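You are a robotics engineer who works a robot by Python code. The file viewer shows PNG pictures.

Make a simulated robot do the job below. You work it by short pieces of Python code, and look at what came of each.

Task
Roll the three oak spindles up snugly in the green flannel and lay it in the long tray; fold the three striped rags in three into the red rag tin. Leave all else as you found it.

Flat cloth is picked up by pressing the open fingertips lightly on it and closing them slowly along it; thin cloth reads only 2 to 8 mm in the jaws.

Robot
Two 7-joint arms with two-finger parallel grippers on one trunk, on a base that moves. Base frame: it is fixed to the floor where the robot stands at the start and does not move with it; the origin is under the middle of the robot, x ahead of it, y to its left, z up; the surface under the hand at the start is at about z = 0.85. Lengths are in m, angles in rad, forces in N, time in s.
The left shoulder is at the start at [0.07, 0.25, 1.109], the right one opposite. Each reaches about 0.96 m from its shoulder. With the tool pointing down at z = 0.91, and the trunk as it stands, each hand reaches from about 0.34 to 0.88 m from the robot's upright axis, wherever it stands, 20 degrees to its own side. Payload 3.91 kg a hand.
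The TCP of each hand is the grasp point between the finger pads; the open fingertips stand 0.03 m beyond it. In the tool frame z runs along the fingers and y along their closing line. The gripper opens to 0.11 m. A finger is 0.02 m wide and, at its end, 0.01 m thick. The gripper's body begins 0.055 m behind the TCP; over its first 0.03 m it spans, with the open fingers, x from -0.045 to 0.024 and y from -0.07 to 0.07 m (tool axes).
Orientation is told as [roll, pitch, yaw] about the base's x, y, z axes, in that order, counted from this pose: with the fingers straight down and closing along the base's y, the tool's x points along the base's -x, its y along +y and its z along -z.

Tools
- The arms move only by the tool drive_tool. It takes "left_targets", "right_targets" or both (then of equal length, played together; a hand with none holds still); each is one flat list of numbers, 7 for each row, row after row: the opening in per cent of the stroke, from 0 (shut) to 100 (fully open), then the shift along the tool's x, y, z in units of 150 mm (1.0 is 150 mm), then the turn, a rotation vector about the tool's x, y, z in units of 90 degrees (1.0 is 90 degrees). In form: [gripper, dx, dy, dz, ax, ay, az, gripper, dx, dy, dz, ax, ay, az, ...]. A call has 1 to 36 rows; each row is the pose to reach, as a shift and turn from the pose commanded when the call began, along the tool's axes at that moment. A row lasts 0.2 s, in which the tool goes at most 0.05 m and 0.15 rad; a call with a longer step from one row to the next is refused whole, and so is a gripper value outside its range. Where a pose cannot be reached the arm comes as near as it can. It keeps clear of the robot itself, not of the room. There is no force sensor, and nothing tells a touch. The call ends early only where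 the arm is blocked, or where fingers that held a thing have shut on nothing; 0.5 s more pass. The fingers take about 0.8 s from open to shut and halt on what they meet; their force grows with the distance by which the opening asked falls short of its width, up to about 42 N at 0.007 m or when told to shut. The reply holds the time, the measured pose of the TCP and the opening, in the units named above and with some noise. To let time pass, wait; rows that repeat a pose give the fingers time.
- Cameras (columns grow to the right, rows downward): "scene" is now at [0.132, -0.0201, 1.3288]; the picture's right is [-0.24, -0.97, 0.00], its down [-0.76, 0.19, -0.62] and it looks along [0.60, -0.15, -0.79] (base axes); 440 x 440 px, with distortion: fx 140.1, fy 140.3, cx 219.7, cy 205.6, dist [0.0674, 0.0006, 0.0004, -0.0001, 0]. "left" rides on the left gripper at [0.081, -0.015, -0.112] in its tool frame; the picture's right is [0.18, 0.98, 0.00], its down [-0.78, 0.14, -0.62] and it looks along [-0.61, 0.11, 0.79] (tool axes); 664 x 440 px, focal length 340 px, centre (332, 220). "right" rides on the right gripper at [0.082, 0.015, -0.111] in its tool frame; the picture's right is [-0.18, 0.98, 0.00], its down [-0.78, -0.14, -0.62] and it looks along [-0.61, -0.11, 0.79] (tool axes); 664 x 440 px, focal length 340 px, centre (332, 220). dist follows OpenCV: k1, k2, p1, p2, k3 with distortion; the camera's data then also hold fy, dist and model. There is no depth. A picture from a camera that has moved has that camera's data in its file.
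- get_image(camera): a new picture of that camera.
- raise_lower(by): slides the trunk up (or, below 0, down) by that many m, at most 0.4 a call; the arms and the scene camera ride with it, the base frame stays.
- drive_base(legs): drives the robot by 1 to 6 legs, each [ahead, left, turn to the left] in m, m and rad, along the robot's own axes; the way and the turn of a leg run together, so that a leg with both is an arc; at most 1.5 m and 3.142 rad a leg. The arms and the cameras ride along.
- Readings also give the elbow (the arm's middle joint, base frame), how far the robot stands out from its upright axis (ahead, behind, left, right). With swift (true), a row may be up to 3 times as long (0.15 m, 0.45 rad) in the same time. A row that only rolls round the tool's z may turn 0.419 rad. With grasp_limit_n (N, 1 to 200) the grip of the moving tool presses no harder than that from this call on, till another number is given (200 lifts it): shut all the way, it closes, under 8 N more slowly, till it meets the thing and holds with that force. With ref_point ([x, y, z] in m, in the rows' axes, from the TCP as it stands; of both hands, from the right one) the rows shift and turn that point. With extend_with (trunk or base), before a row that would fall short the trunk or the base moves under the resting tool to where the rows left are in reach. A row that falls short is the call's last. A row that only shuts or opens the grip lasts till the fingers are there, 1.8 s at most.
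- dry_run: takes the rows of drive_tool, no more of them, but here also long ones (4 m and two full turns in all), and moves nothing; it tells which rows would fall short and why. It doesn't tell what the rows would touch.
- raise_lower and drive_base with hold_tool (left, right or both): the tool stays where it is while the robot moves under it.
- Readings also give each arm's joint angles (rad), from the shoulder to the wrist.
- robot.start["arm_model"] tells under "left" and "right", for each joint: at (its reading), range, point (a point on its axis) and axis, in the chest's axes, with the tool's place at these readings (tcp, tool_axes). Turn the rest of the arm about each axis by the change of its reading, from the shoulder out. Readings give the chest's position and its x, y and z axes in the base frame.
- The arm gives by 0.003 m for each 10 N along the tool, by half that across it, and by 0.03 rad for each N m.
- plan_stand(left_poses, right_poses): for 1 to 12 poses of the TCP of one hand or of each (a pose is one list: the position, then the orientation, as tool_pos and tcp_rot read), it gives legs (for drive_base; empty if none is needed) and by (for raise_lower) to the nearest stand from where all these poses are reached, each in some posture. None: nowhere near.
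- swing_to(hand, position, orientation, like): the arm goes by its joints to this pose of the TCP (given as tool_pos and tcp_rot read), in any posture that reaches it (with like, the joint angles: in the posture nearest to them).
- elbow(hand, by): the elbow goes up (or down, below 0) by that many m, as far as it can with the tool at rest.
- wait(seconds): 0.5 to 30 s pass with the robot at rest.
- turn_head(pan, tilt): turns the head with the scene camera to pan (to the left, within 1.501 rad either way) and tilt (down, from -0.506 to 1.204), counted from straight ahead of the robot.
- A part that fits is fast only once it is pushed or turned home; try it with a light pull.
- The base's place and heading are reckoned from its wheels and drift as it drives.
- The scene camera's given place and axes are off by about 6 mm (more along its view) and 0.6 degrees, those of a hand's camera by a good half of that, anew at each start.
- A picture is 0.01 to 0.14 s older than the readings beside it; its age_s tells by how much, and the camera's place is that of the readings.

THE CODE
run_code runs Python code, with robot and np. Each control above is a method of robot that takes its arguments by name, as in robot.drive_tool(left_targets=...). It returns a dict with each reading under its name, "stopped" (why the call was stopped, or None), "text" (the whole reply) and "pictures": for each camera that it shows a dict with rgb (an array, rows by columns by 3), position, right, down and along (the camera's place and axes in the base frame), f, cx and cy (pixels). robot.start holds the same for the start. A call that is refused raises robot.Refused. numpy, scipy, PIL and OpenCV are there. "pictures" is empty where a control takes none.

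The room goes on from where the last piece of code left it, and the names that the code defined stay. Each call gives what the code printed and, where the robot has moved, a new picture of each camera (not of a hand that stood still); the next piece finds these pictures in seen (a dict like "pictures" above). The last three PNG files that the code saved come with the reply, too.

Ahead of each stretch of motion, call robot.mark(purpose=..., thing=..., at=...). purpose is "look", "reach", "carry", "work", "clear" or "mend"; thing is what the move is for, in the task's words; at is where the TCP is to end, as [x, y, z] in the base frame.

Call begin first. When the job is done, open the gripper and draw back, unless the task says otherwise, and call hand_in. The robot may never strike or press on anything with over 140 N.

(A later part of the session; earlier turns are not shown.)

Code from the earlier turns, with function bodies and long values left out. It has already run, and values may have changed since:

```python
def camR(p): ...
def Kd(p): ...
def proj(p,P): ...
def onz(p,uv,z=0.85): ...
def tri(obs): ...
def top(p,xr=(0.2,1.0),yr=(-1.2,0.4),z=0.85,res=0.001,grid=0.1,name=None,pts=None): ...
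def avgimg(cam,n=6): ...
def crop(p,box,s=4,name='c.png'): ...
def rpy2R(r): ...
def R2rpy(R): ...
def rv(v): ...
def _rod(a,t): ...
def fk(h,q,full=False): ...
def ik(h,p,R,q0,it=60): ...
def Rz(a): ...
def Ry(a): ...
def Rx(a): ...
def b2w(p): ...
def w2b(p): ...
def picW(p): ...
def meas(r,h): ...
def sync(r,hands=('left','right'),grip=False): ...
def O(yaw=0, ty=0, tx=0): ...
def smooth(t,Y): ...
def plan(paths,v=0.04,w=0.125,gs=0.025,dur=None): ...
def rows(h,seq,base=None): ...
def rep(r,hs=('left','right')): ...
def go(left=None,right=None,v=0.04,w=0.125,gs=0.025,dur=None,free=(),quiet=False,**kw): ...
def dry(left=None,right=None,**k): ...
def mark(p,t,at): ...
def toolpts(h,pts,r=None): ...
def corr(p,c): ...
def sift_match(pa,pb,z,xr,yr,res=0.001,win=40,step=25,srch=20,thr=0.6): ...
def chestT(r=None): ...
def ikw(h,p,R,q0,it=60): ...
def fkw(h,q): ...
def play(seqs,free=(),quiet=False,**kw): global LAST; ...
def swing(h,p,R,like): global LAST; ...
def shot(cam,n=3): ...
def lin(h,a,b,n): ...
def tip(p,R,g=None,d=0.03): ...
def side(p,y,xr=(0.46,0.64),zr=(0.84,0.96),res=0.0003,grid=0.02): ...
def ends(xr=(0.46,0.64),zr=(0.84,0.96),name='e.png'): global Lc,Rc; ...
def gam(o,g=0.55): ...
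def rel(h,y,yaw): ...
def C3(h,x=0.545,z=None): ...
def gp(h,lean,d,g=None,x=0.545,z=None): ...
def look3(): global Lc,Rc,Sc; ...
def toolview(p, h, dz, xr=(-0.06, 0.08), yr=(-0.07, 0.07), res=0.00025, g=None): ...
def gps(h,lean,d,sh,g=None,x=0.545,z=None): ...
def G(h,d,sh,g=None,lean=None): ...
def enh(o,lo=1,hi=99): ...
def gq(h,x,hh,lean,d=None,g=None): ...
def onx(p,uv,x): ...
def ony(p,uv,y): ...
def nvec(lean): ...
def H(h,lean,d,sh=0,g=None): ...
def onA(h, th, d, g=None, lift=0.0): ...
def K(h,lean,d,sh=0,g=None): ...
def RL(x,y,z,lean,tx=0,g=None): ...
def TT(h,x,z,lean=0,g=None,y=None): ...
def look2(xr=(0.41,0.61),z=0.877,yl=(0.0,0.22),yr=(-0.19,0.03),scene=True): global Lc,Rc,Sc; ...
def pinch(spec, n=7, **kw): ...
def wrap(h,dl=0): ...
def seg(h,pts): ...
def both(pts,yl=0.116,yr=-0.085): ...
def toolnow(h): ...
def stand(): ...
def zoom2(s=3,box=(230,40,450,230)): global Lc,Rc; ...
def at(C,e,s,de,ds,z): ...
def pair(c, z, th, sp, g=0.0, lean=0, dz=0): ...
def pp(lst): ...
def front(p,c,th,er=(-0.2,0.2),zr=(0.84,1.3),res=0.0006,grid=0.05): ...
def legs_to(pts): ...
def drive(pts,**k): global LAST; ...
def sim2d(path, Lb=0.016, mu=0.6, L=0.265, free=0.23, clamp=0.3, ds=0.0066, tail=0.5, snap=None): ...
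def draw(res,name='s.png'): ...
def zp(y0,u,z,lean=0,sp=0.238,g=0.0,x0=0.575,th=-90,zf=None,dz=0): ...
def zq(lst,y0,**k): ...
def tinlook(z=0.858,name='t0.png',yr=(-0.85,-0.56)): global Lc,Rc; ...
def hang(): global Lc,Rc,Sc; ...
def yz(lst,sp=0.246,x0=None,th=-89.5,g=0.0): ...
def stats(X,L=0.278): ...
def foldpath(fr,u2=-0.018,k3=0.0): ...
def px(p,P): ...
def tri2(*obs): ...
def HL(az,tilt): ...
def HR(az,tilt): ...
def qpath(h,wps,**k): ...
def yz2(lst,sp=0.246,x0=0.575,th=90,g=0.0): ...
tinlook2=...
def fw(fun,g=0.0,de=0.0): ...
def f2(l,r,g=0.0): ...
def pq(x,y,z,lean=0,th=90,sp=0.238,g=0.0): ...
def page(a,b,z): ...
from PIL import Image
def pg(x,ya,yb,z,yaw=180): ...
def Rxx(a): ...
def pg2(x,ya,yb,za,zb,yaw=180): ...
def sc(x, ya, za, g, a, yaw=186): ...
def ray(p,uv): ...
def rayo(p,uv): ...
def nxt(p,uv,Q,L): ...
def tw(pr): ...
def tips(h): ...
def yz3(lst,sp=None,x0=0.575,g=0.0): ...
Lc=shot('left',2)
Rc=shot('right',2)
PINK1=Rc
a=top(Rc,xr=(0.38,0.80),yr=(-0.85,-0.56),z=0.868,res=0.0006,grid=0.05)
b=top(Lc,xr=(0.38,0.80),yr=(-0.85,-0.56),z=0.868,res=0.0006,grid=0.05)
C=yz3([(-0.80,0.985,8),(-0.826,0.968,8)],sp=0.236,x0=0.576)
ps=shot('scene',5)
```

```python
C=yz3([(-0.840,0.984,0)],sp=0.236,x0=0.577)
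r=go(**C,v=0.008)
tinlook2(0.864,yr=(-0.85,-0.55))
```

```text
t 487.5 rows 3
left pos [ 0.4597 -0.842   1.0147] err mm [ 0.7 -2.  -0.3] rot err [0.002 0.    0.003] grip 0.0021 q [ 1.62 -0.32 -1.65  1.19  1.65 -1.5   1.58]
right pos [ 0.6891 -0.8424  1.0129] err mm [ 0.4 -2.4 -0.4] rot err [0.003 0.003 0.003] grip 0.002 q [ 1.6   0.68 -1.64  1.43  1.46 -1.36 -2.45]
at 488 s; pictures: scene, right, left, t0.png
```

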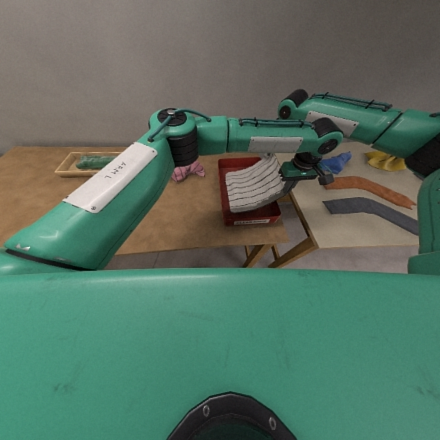

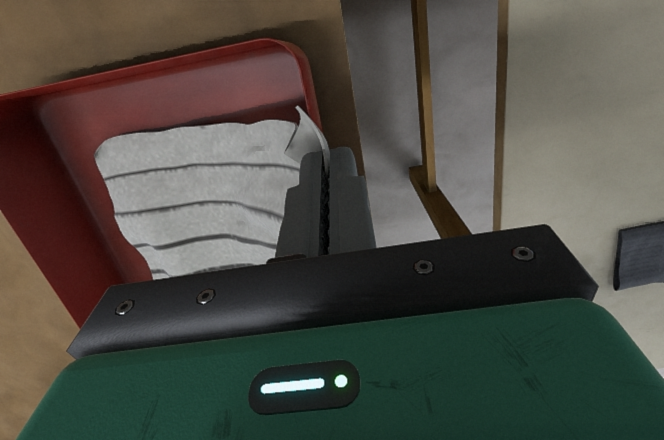

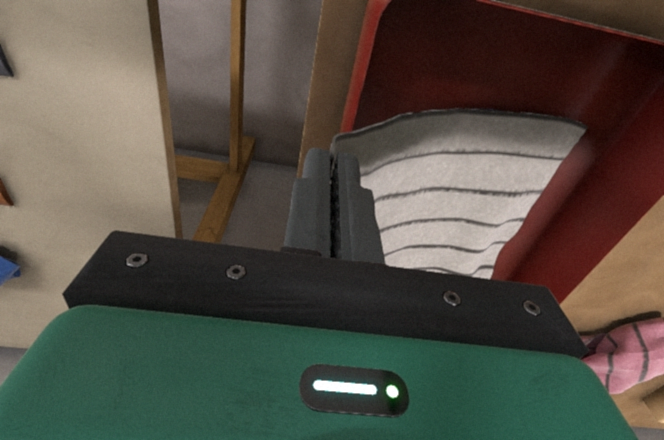

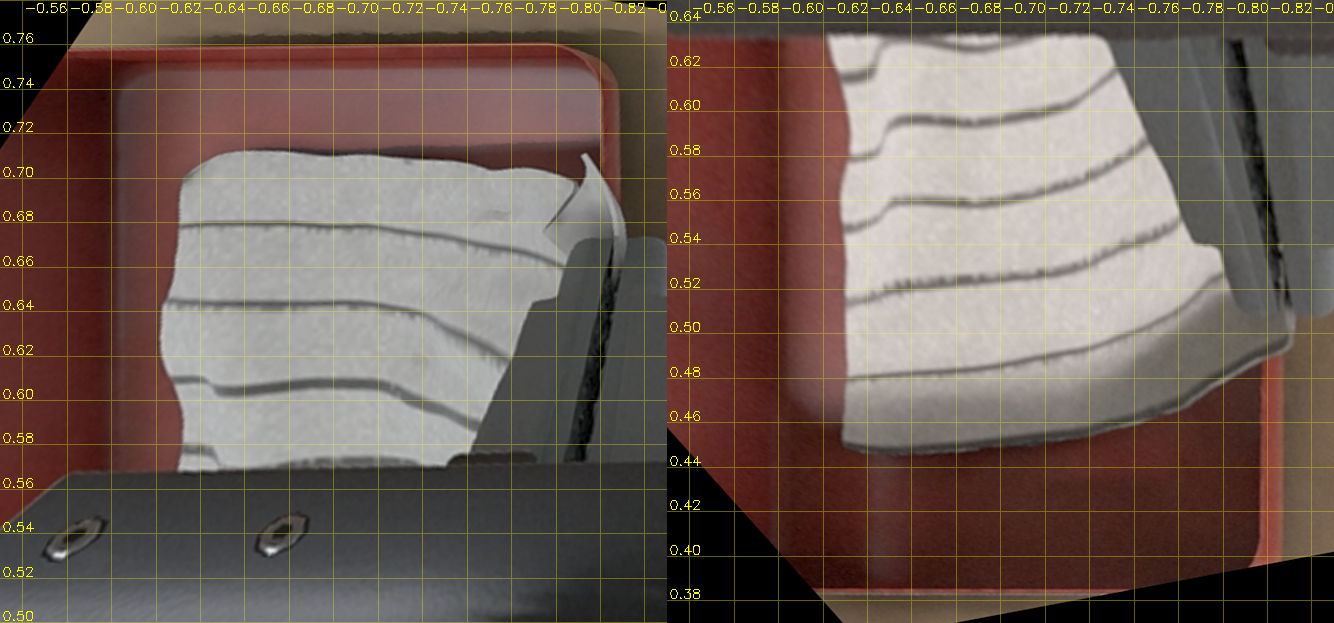

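```python
RAG=dict(o=(0.577,-0.629),th=-90,fl=0.255,fr=0.250,sp=0.236,zf=0.866,e=0,flip=True)
def fwt(fun,g=0.0): return tw(fw(fun,g))
P=[fwt(lambda f:(0.150,f-0.122,5)),fwt(lambda f:(0.103,f-0.108,0)),fwt(lambda f:(0.055,f-0.128,-8))]
for a,b in P: print((a[0]+0.03*a[1][:,2]).round(3),(b[0]+0.03*b[1][:,2]).round(3))
r=dry(**pp(P+[fwt(lambda f:(0.003,f-0.170,-14))]))
mark('work','white striped rag',[0.577,-0.632,0.98])
r=go(**pp(P),v=0.016)
tinlook2(0.868,yr=(-0.85,-0.55))
```

```text
[ 0.459 -0.779  1.   ] [ 0.695 -0.779  0.994]
[ 0.459 -0.732  1.014] [ 0.695 -0.732  1.008]
[ 0.459 -0.684  0.994] [ 0.695 -0.684  0.988]
6 rows; every row is in reach
t 490.3 rows 11
left pos [ 0.4589 -0.6797  1.0233] err mm [-0.1  0.1 -0.4] rot err [ 0.008 -0.002  0.004] grip 0.0021 q [ 1.6   0.16 -1.62  1.77  1.57 -1.39  1.68]
right pos [ 0.6897 -0.6804  1.0164] err mm [ 1.  -0.4 -0.7] rot err [0.005 0.004 0.002] grip 0.002 q [ 1.62  0.34 -1.69  1.36  1.38 -1.47 -2.19]
at 491 s; pictures: scene, right, left, t0.png
```

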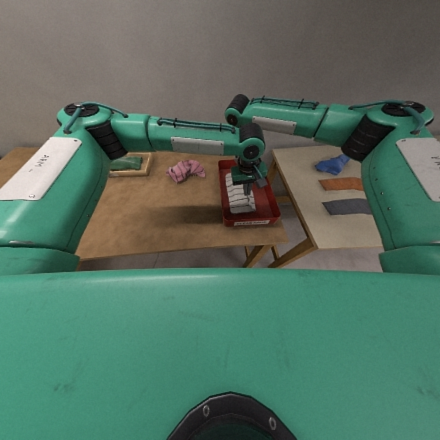

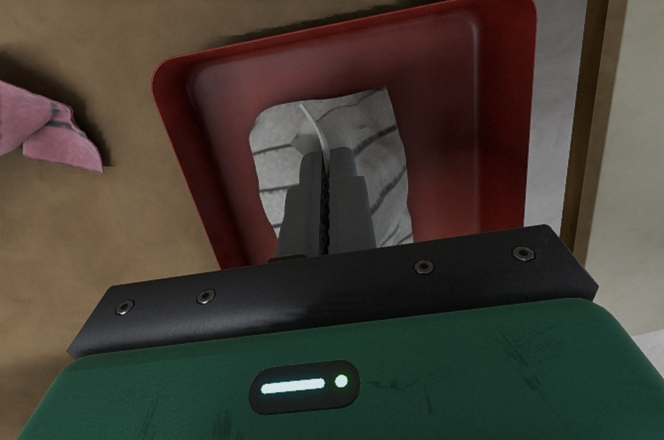

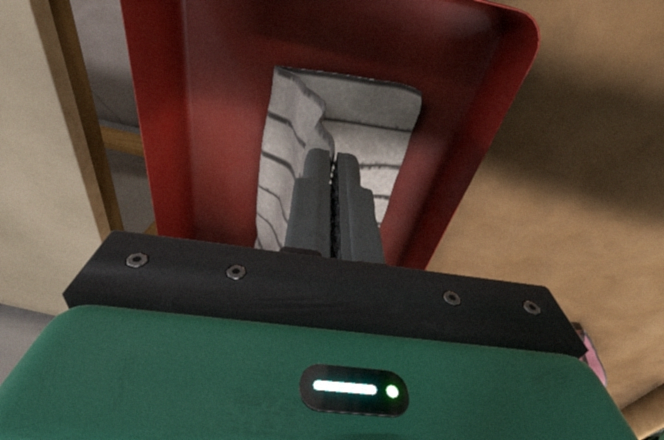

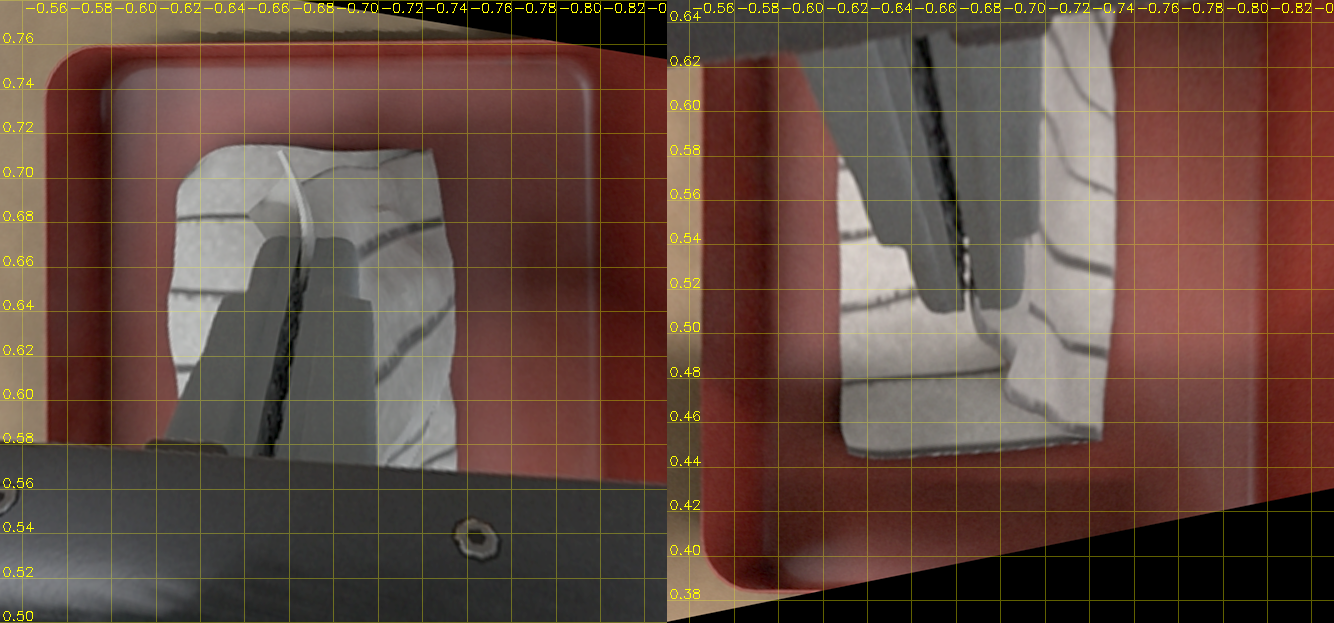

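```python
mark('mend','white striped rag',[0.577,-0.72,1.07])
r=go(**pp([fwt(lambda f:(0.090,f-0.103,-2)),fwt(lambda f:(0.098,f-0.082,0))]),v=0.012)
tinlook2(0.868,yr=(-0.85,-0.55))
ps=shot('scene',5);crop(ps,(205,140,305,240),9,'s.png')
```

```text
t 492.3 rows 6
left pos [ 0.4591 -0.7286  1.0703] err mm [ 0.1 -1.6  0.3] rot err [ 0.002  0.002 -0.001] grip 0.0021 q [ 1.68 -0.02 -1.58  1.57  1.68 -1.56  1.66]
right pos [ 0.6893 -0.7286  1.0636] err mm [ 0.5 -1.6  0.3] rot err [ 0.002 -0.001  0.003] grip 0.002 q [ 1.64  0.49 -1.59  1.41  1.47 -1.45 -2.28]
at 493 s; pictures: scene, right, left, t0.png, s.png
```

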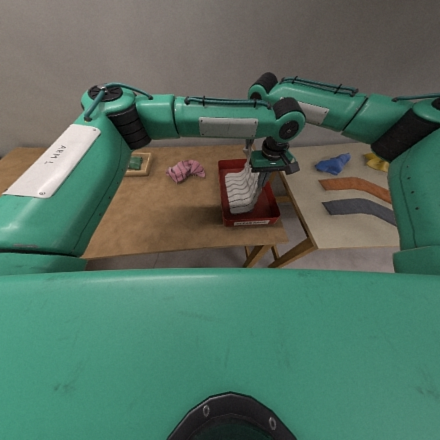

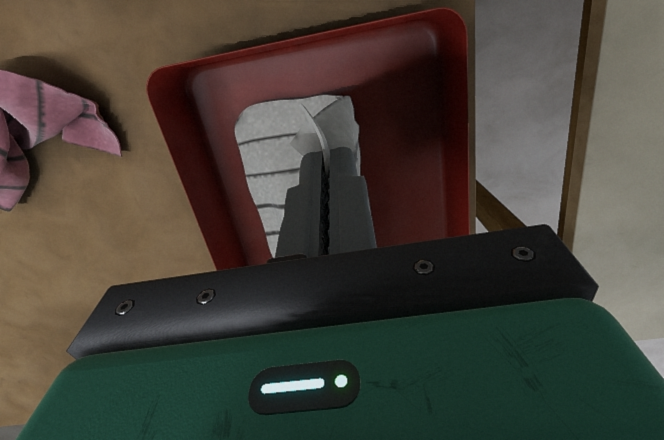

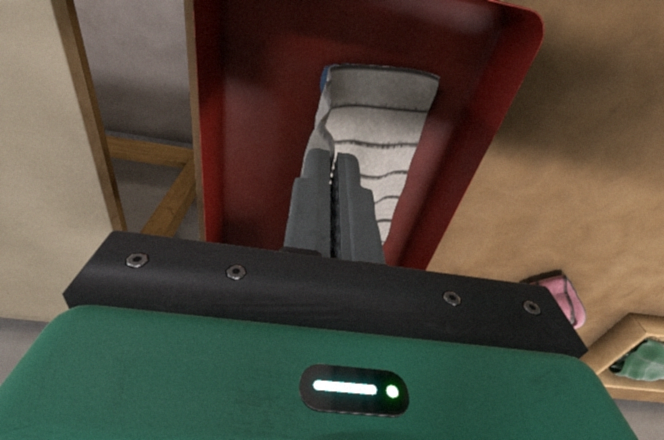

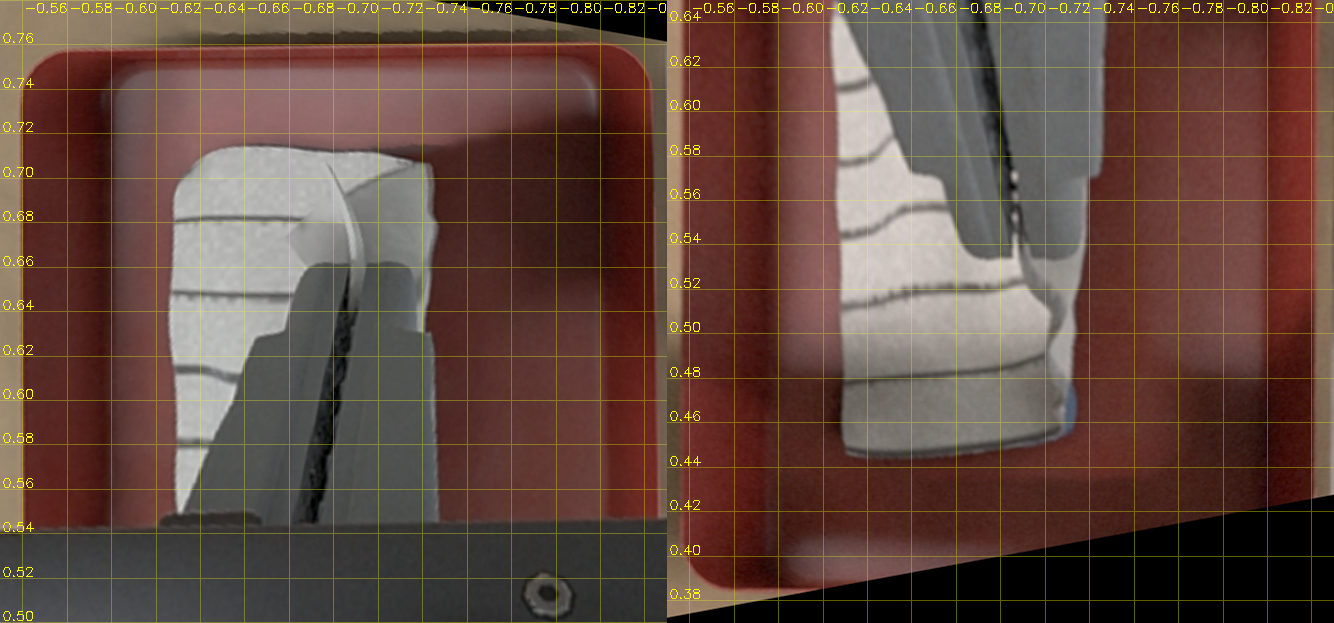

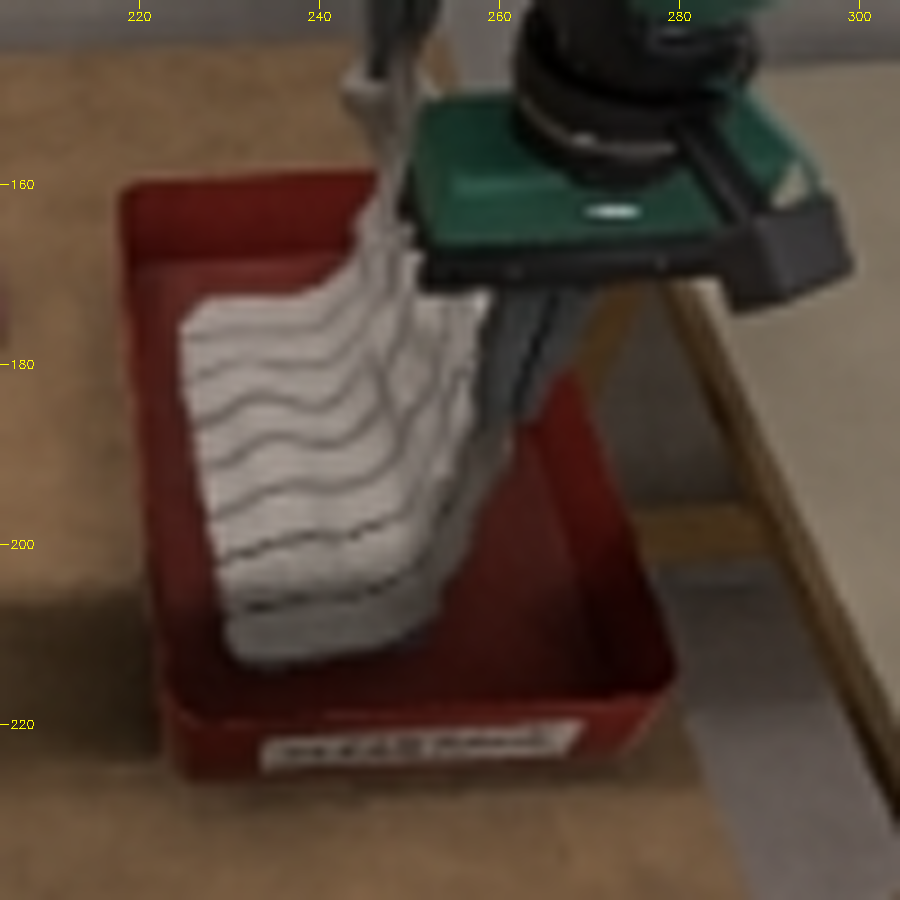

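```python
RAG['fr']=0.256
mark('work','white striped rag',[0.577,-0.63,1.03])
def arc(u,a,l): return fwt(lambda f:(u,np.sqrt((f-a)**2-(u-a)**2),l))
r=go(**pp([arc(0.075,0.080,-3),arc(0.035,0.082,-9),arc(0.0,0.086,-15)]),v=0.012)
tinlook2(0.872,yr=(-0.85,-0.55))
ps=shot('scene',5);crop(ps,(205,140,305,240),9,'s.png')
```

```text
t 495.3 rows 10
left pos [ 0.4594 -0.6208  1.0419] err mm [0.4 0.5 0.4] rot err [-0.002 -0.002  0.004] grip 0.0021 q [ 1.57  0.37 -1.55  1.95  1.55 -1.33  1.65]
right pos [ 0.6899 -0.6216  1.0409] err mm [ 1.1 -0.1 -0.1] rot err [-0.002  0.005  0.002] grip 0.002 q [ 1.66  0.16 -1.71  1.25  1.38 -1.59 -2.16]
at 495 s; pictures: scene, right, left, t0.png, s.png
```

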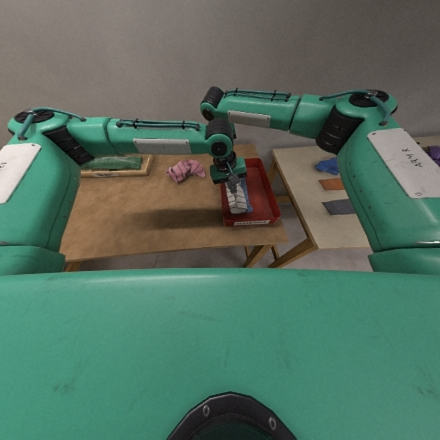

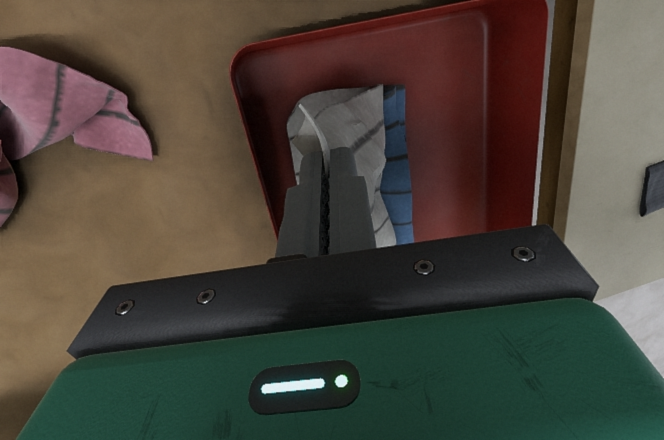

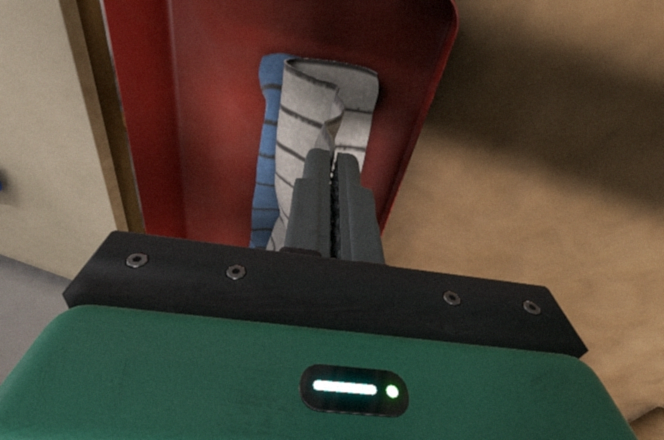

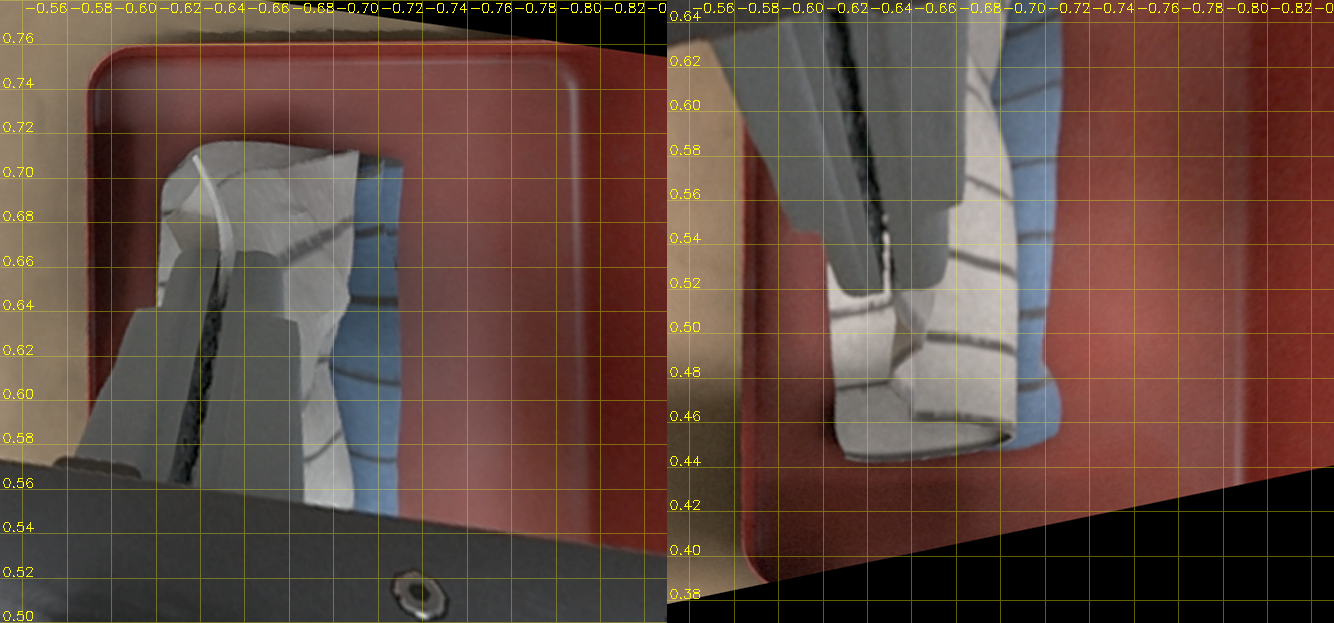

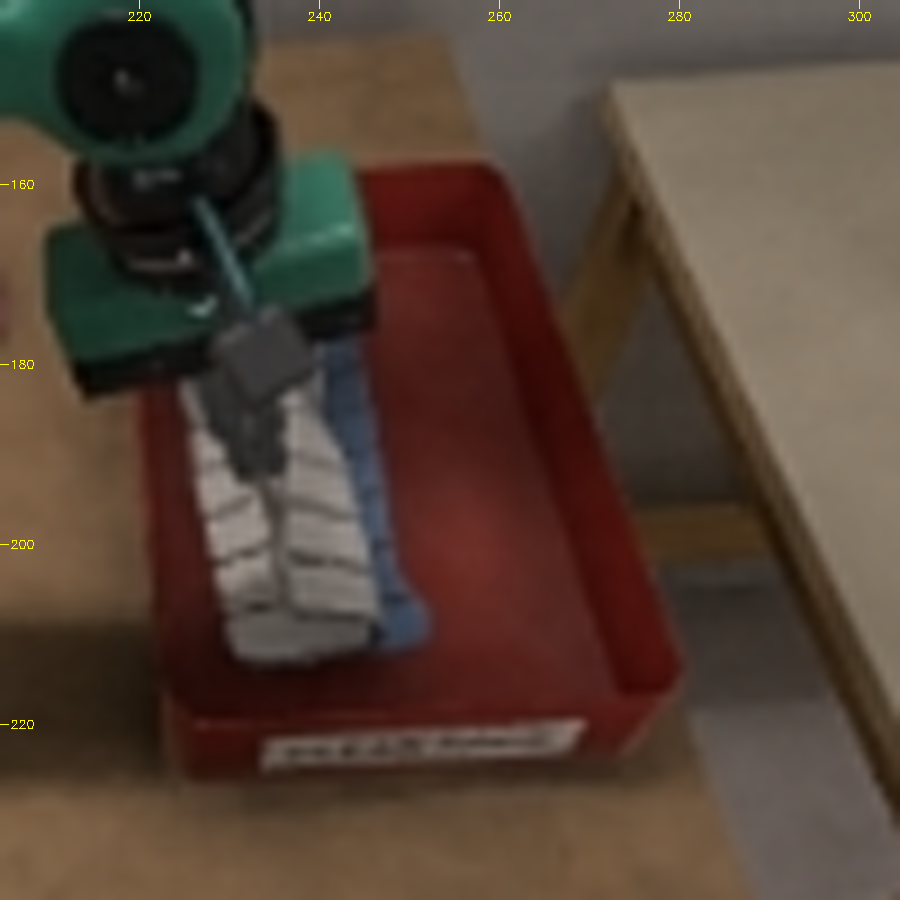

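```python
RAG['o']=(0.577,-0.624)
r=go(**pp([fwt(lambda f:(-0.008,f-0.135,-14)),fwt(lambda f:(-0.004,f-0.163,-8))]),v=0.012)
tinlook2(0.874,yr=(-0.85,-0.55))
ps=shot('scene',5);crop(ps,(205,140,305,240),9,'s.png')
```

```text
t 496.9 rows 5
left pos [ 0.4592 -0.6159  0.9895] err mm [ 0.2 -0.1  0.8] rot err [-0.003 -0.003 -0.001] grip 0.0021 q [ 1.55  0.32 -1.66  1.91  1.5  -1.34  1.66]
right pos [ 0.6896 -0.6168  0.9885] err mm [ 0.9 -0.9  0.4] rot err [-0.    -0.004  0.001] grip 0.002 q [ 1.58  0.2  -1.71  1.28  1.36 -1.44 -2.12]
at 497 s; pictures: scene, right, left, t0.png, s.png
```

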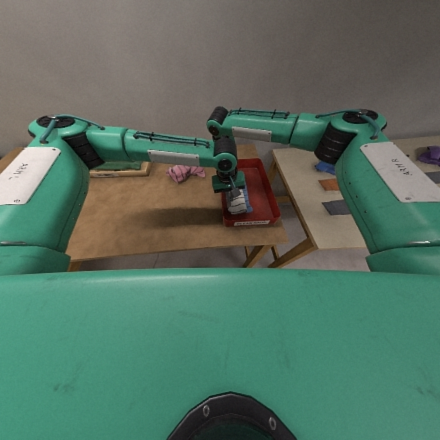

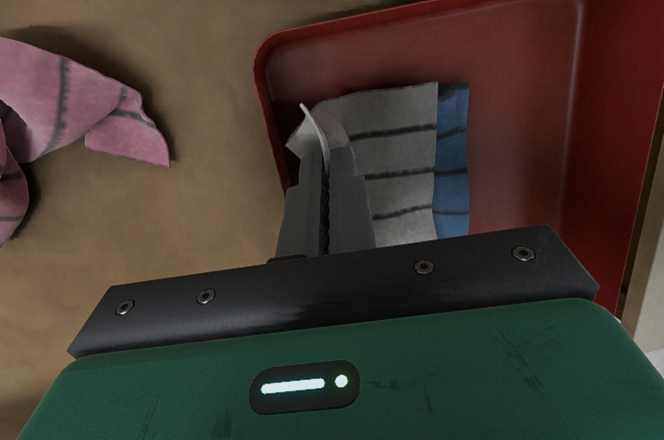

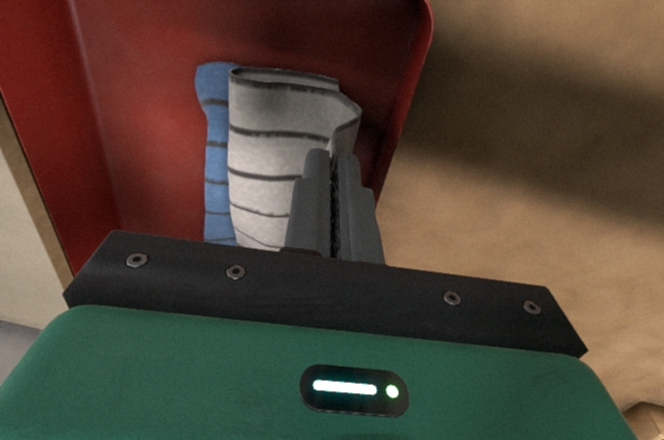

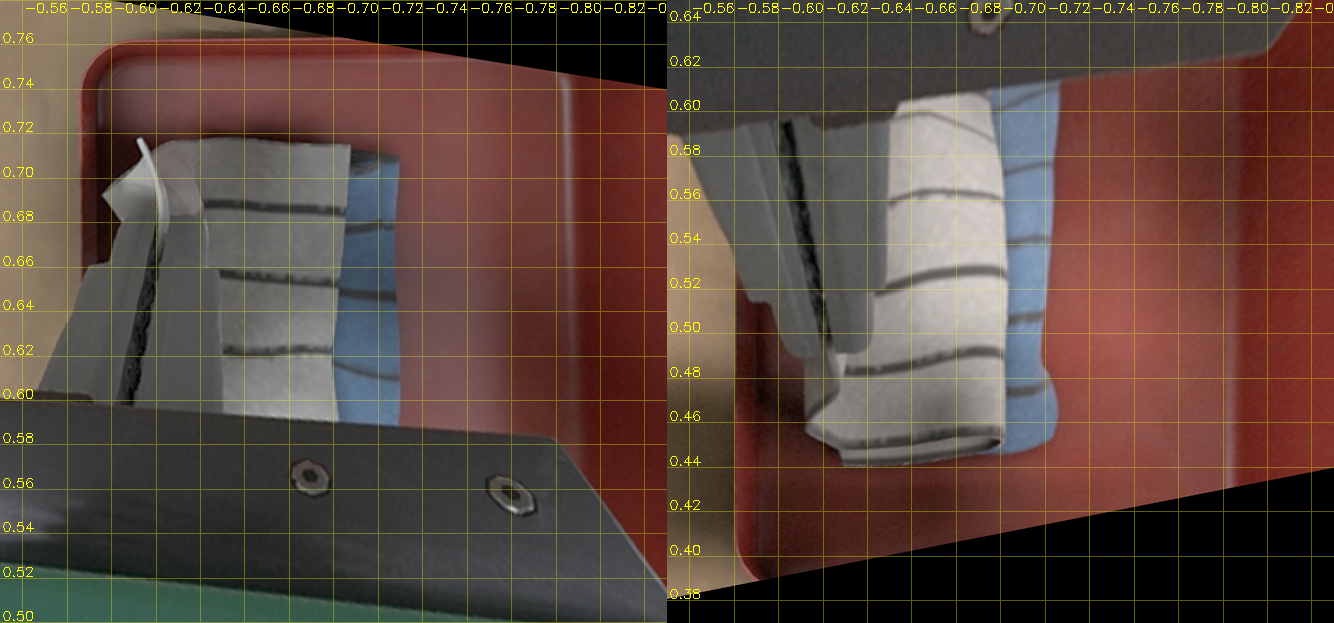

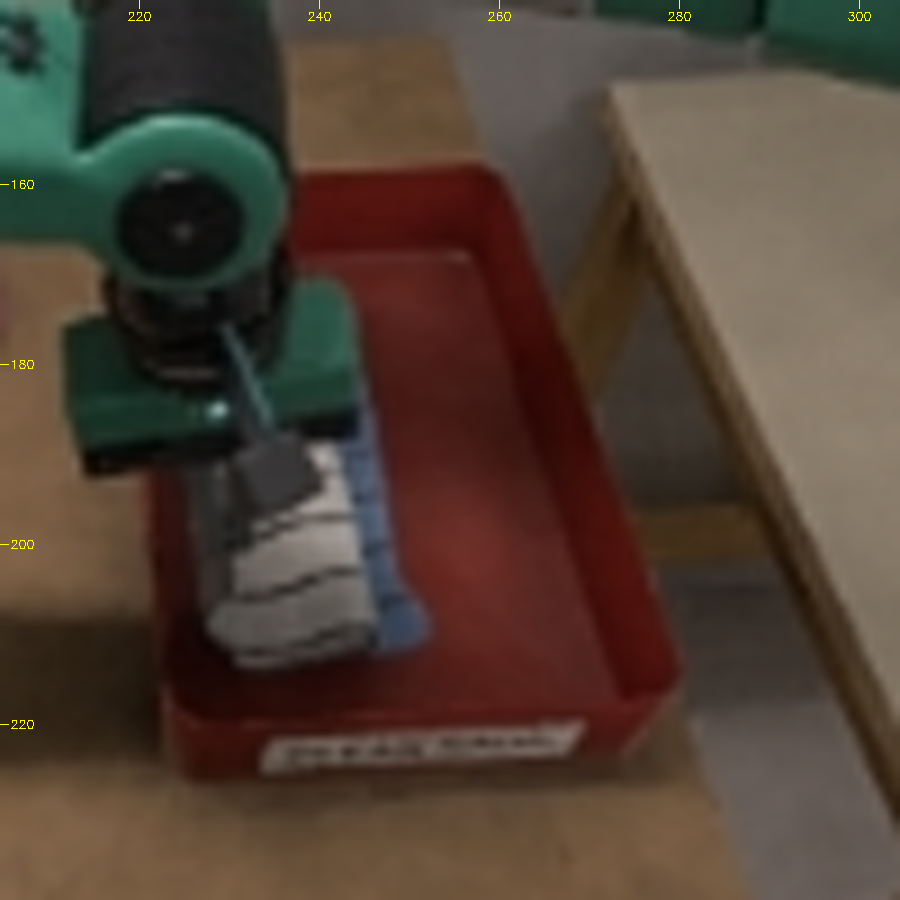

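```python
r=go(**pp([fwt(lambda f:(0.020,f-0.172,3)),fwt(lambda f:(0.047,f-0.196,14))]),v=0.011)
tinlook2(0.878,yr=(-0.82,-0.52))
ps=shot('scene',5);crop(ps,(205,140,305,240),9,'s.png')
```

```text
t 499.1 rows 7
left pos [ 0.4589 -0.6793  0.955 ] err mm [-0.1 -1.1 -0.1] rot err [0.004 0.    0.003] grip 0.0021 q [ 1.57 -0.03 -1.77  1.56  1.59 -1.62  1.67]
right pos [ 0.6895 -0.6788  0.9546] err mm [ 0.7 -0.7  0.1] rot err [-0.004 -0.001  0.001] grip 0.002 q [ 1.43  0.47 -1.56  1.39  1.45 -1.17 -2.26]
at 499 s; pictures: scene, right, left, t0.png, s.png
```

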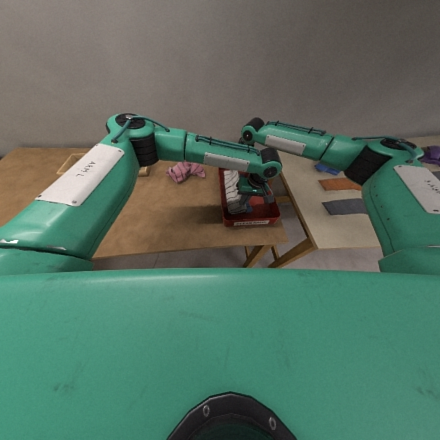

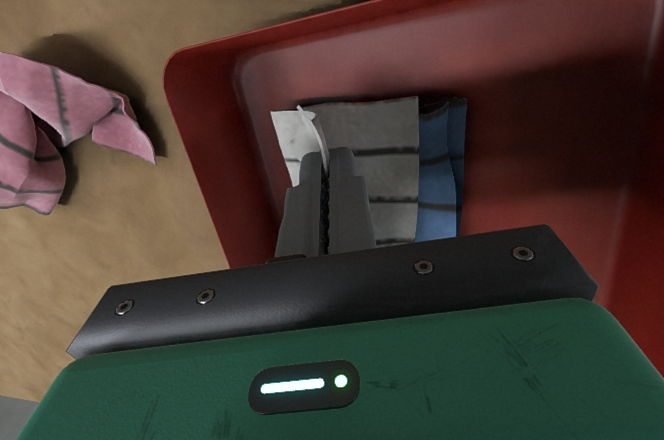

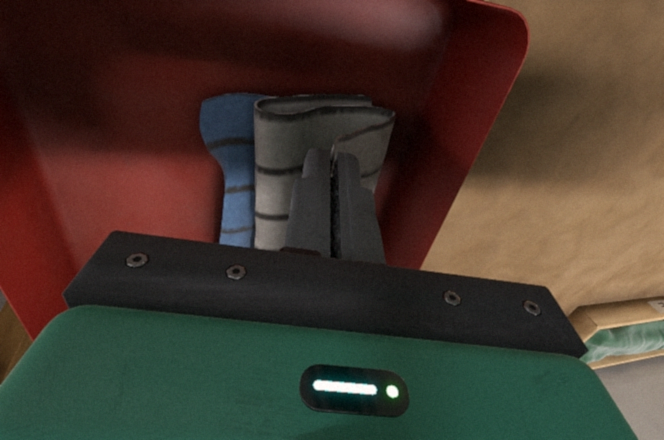

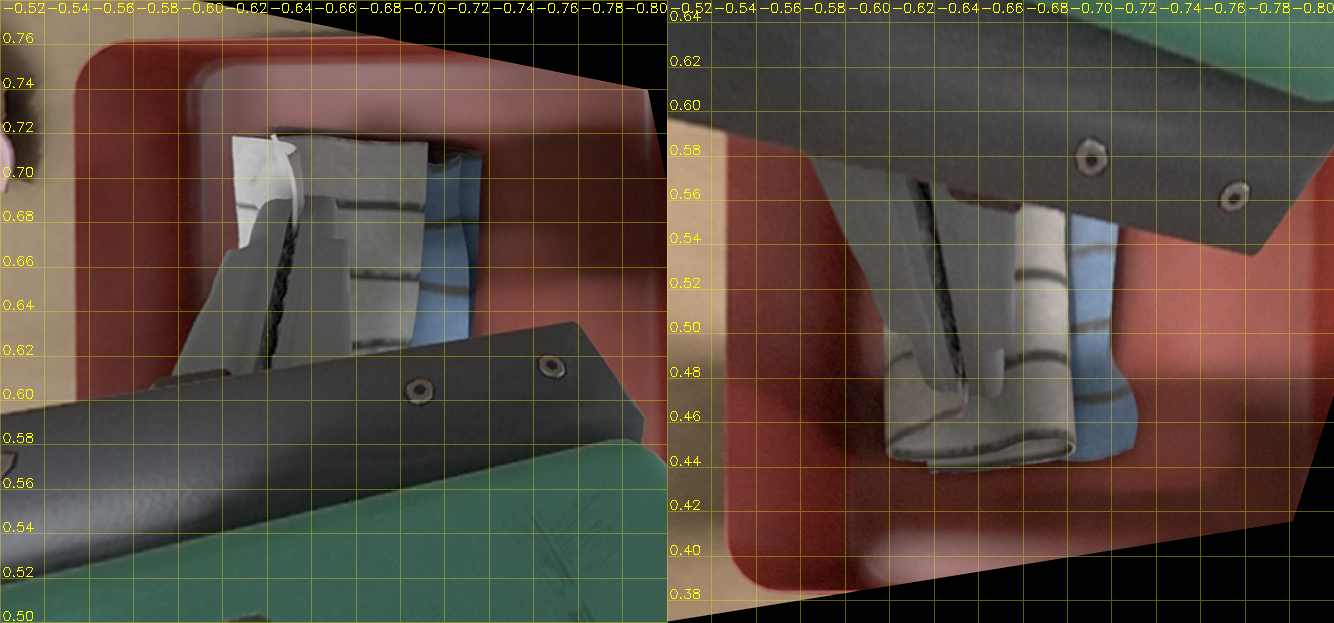

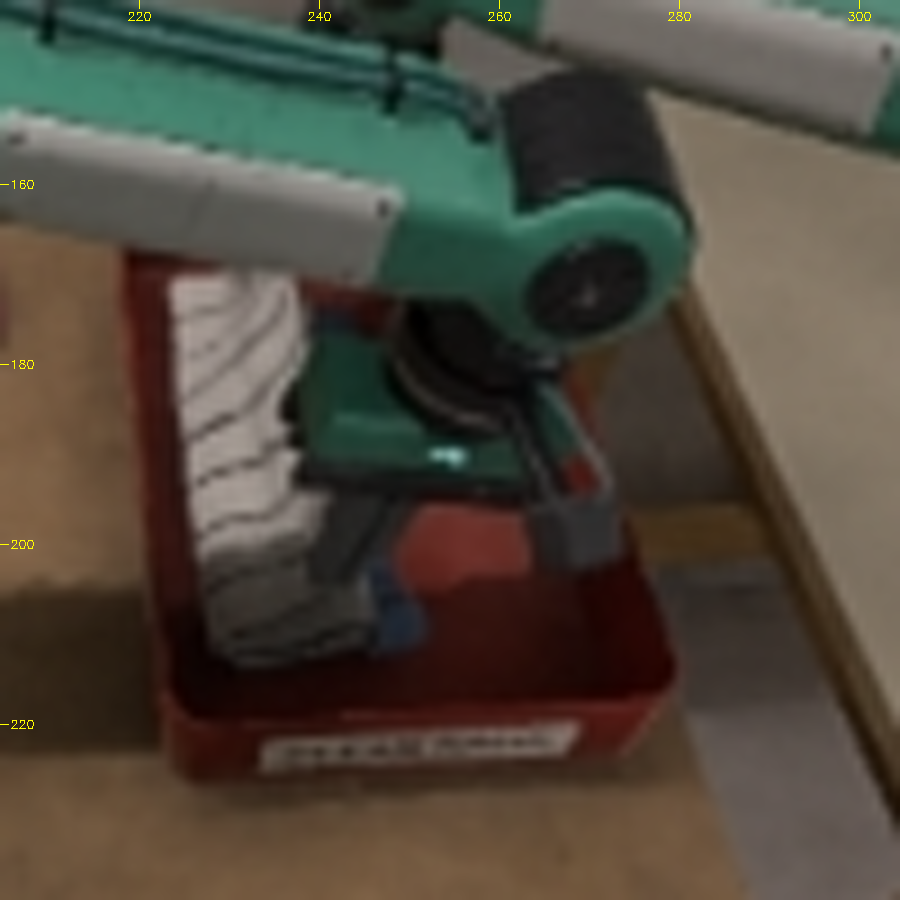

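```python
def f2t(l,r,g=0.0): return tw(f2(l,r,g))
P=[f2t((0.064,0.038,22),(0.068,0.040,22)),f2t((0.071,0.018,27),(0.075,0.020,27))]
P2=[f2t((0.078,0.019,20),(0.082,0.021,20),0.016),f2t((0.097,0.019,6),(0.101,0.021,6),0.02),f2t((0.108,0.05,0),(0.112,0.05,0),0.024)]
r=dry(**pp(P+P2))
r=go(**pp(P),v=0.011)
mark('clear','white striped rag',[0.577,-0.735,0.95])
r=go(**pp(P2),v=0.012,gs=0.012,free=('left','right'))
tinlook2(0.878,yr=(-0.82,-0.52))
ps=shot('scene',5);crop(ps,(205,140,305,240),9,'s.png')
```

```text
6 rows; every row is in reach
t 501.1 rows 6
left pos [ 0.4592 -0.7096  0.9118] err mm [ 0.2 -1.   0.1] rot err [ 0.002 -0.002  0.001] grip 0.0021 q [ 1.51 -0.23 -1.87  1.3   1.6  -1.75  1.61]
right pos [ 0.6898 -0.714   0.9124] err mm [ 1.1 -1.7  0.3] rot err [-0.    -0.001  0.002] grip 0.002 q [ 1.3   0.58 -1.49  1.36  1.59 -0.99 -2.46]
t 503.5 rows 6
left pos [ 0.4595 -0.7305  0.9466] err mm [ 0.5  1.5 -0.4] rot err [0.    0.004 0.   ] grip 0.0241 q [ 1.51 -0.04 -1.72  1.55  1.52 -1.42  1.66]
right pos [ 0.6904 -0.735   0.9449] err mm [ 1.7  1.  -0.4] rot err [0.002 0.    0.004] grip 0.0239 q [ 1.48  0.48 -1.66  1.39  1.35 -1.29 -2.27]
at 503 s; pictures: scene, right, left, t0.png, s.png
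```

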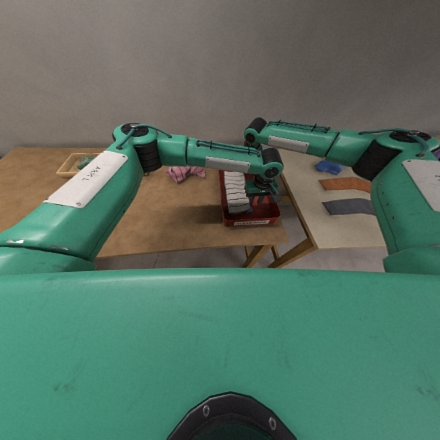

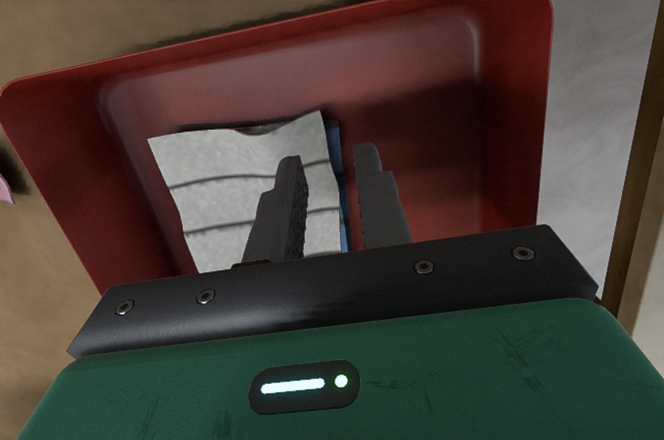

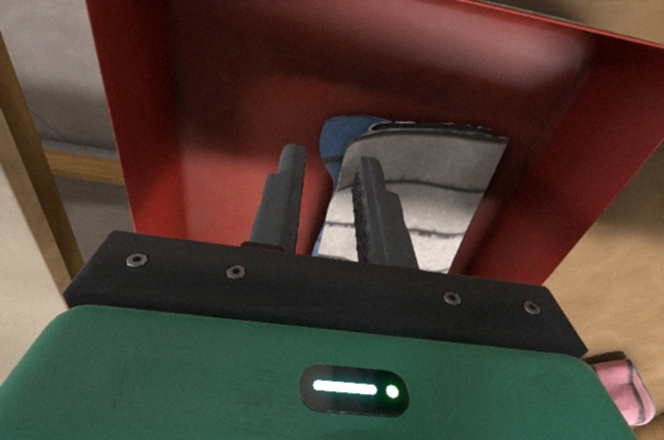

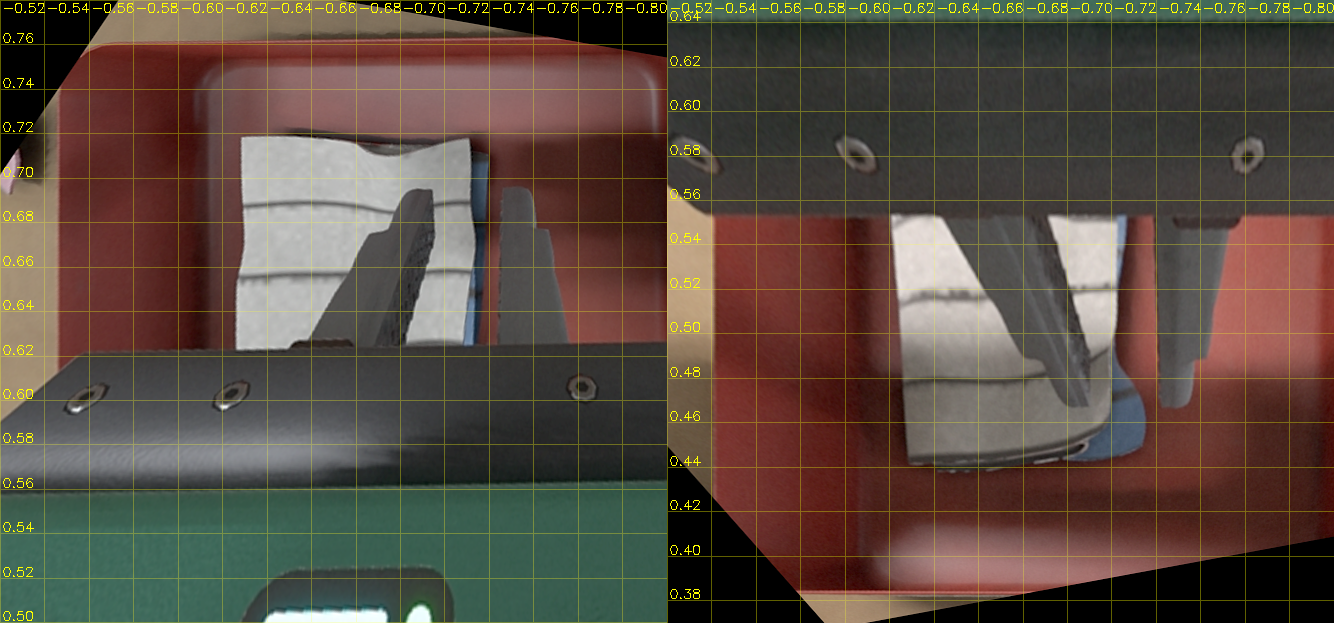

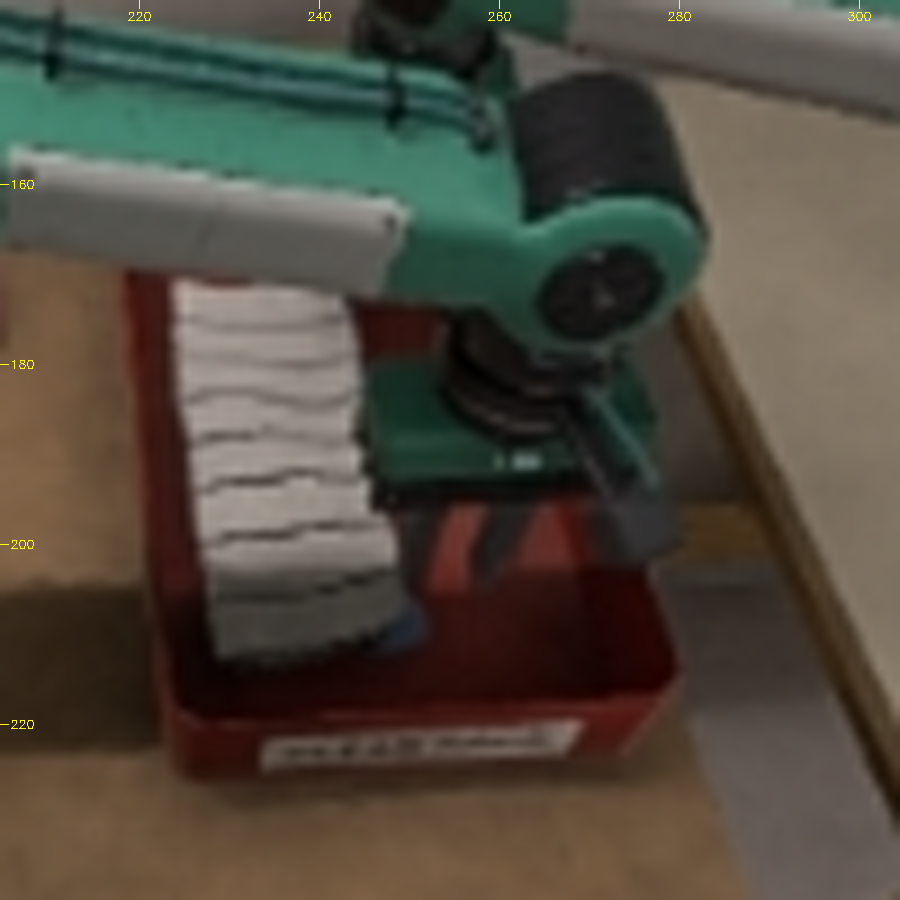

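```python
Image.fromarray(gam(crop(PINK1,(100,0,340,170),6,None),0.75)).save('c.png')
print(PINK1['position'])
Image.fromarray(gam(top(PINK1,xr=(0.62,0.86),yr=(-0.56,-0.24),z=0.865,res=0.0003,grid=0.02),0.75)).save('t.png')
ps=shot('scene',6);crop(ps,(160,145,220,195),14,'s.png')
```

```text
[ 0.7419 -0.5593  1.3008]
at 503 s; pictures: c.png, t.png, s.png
```

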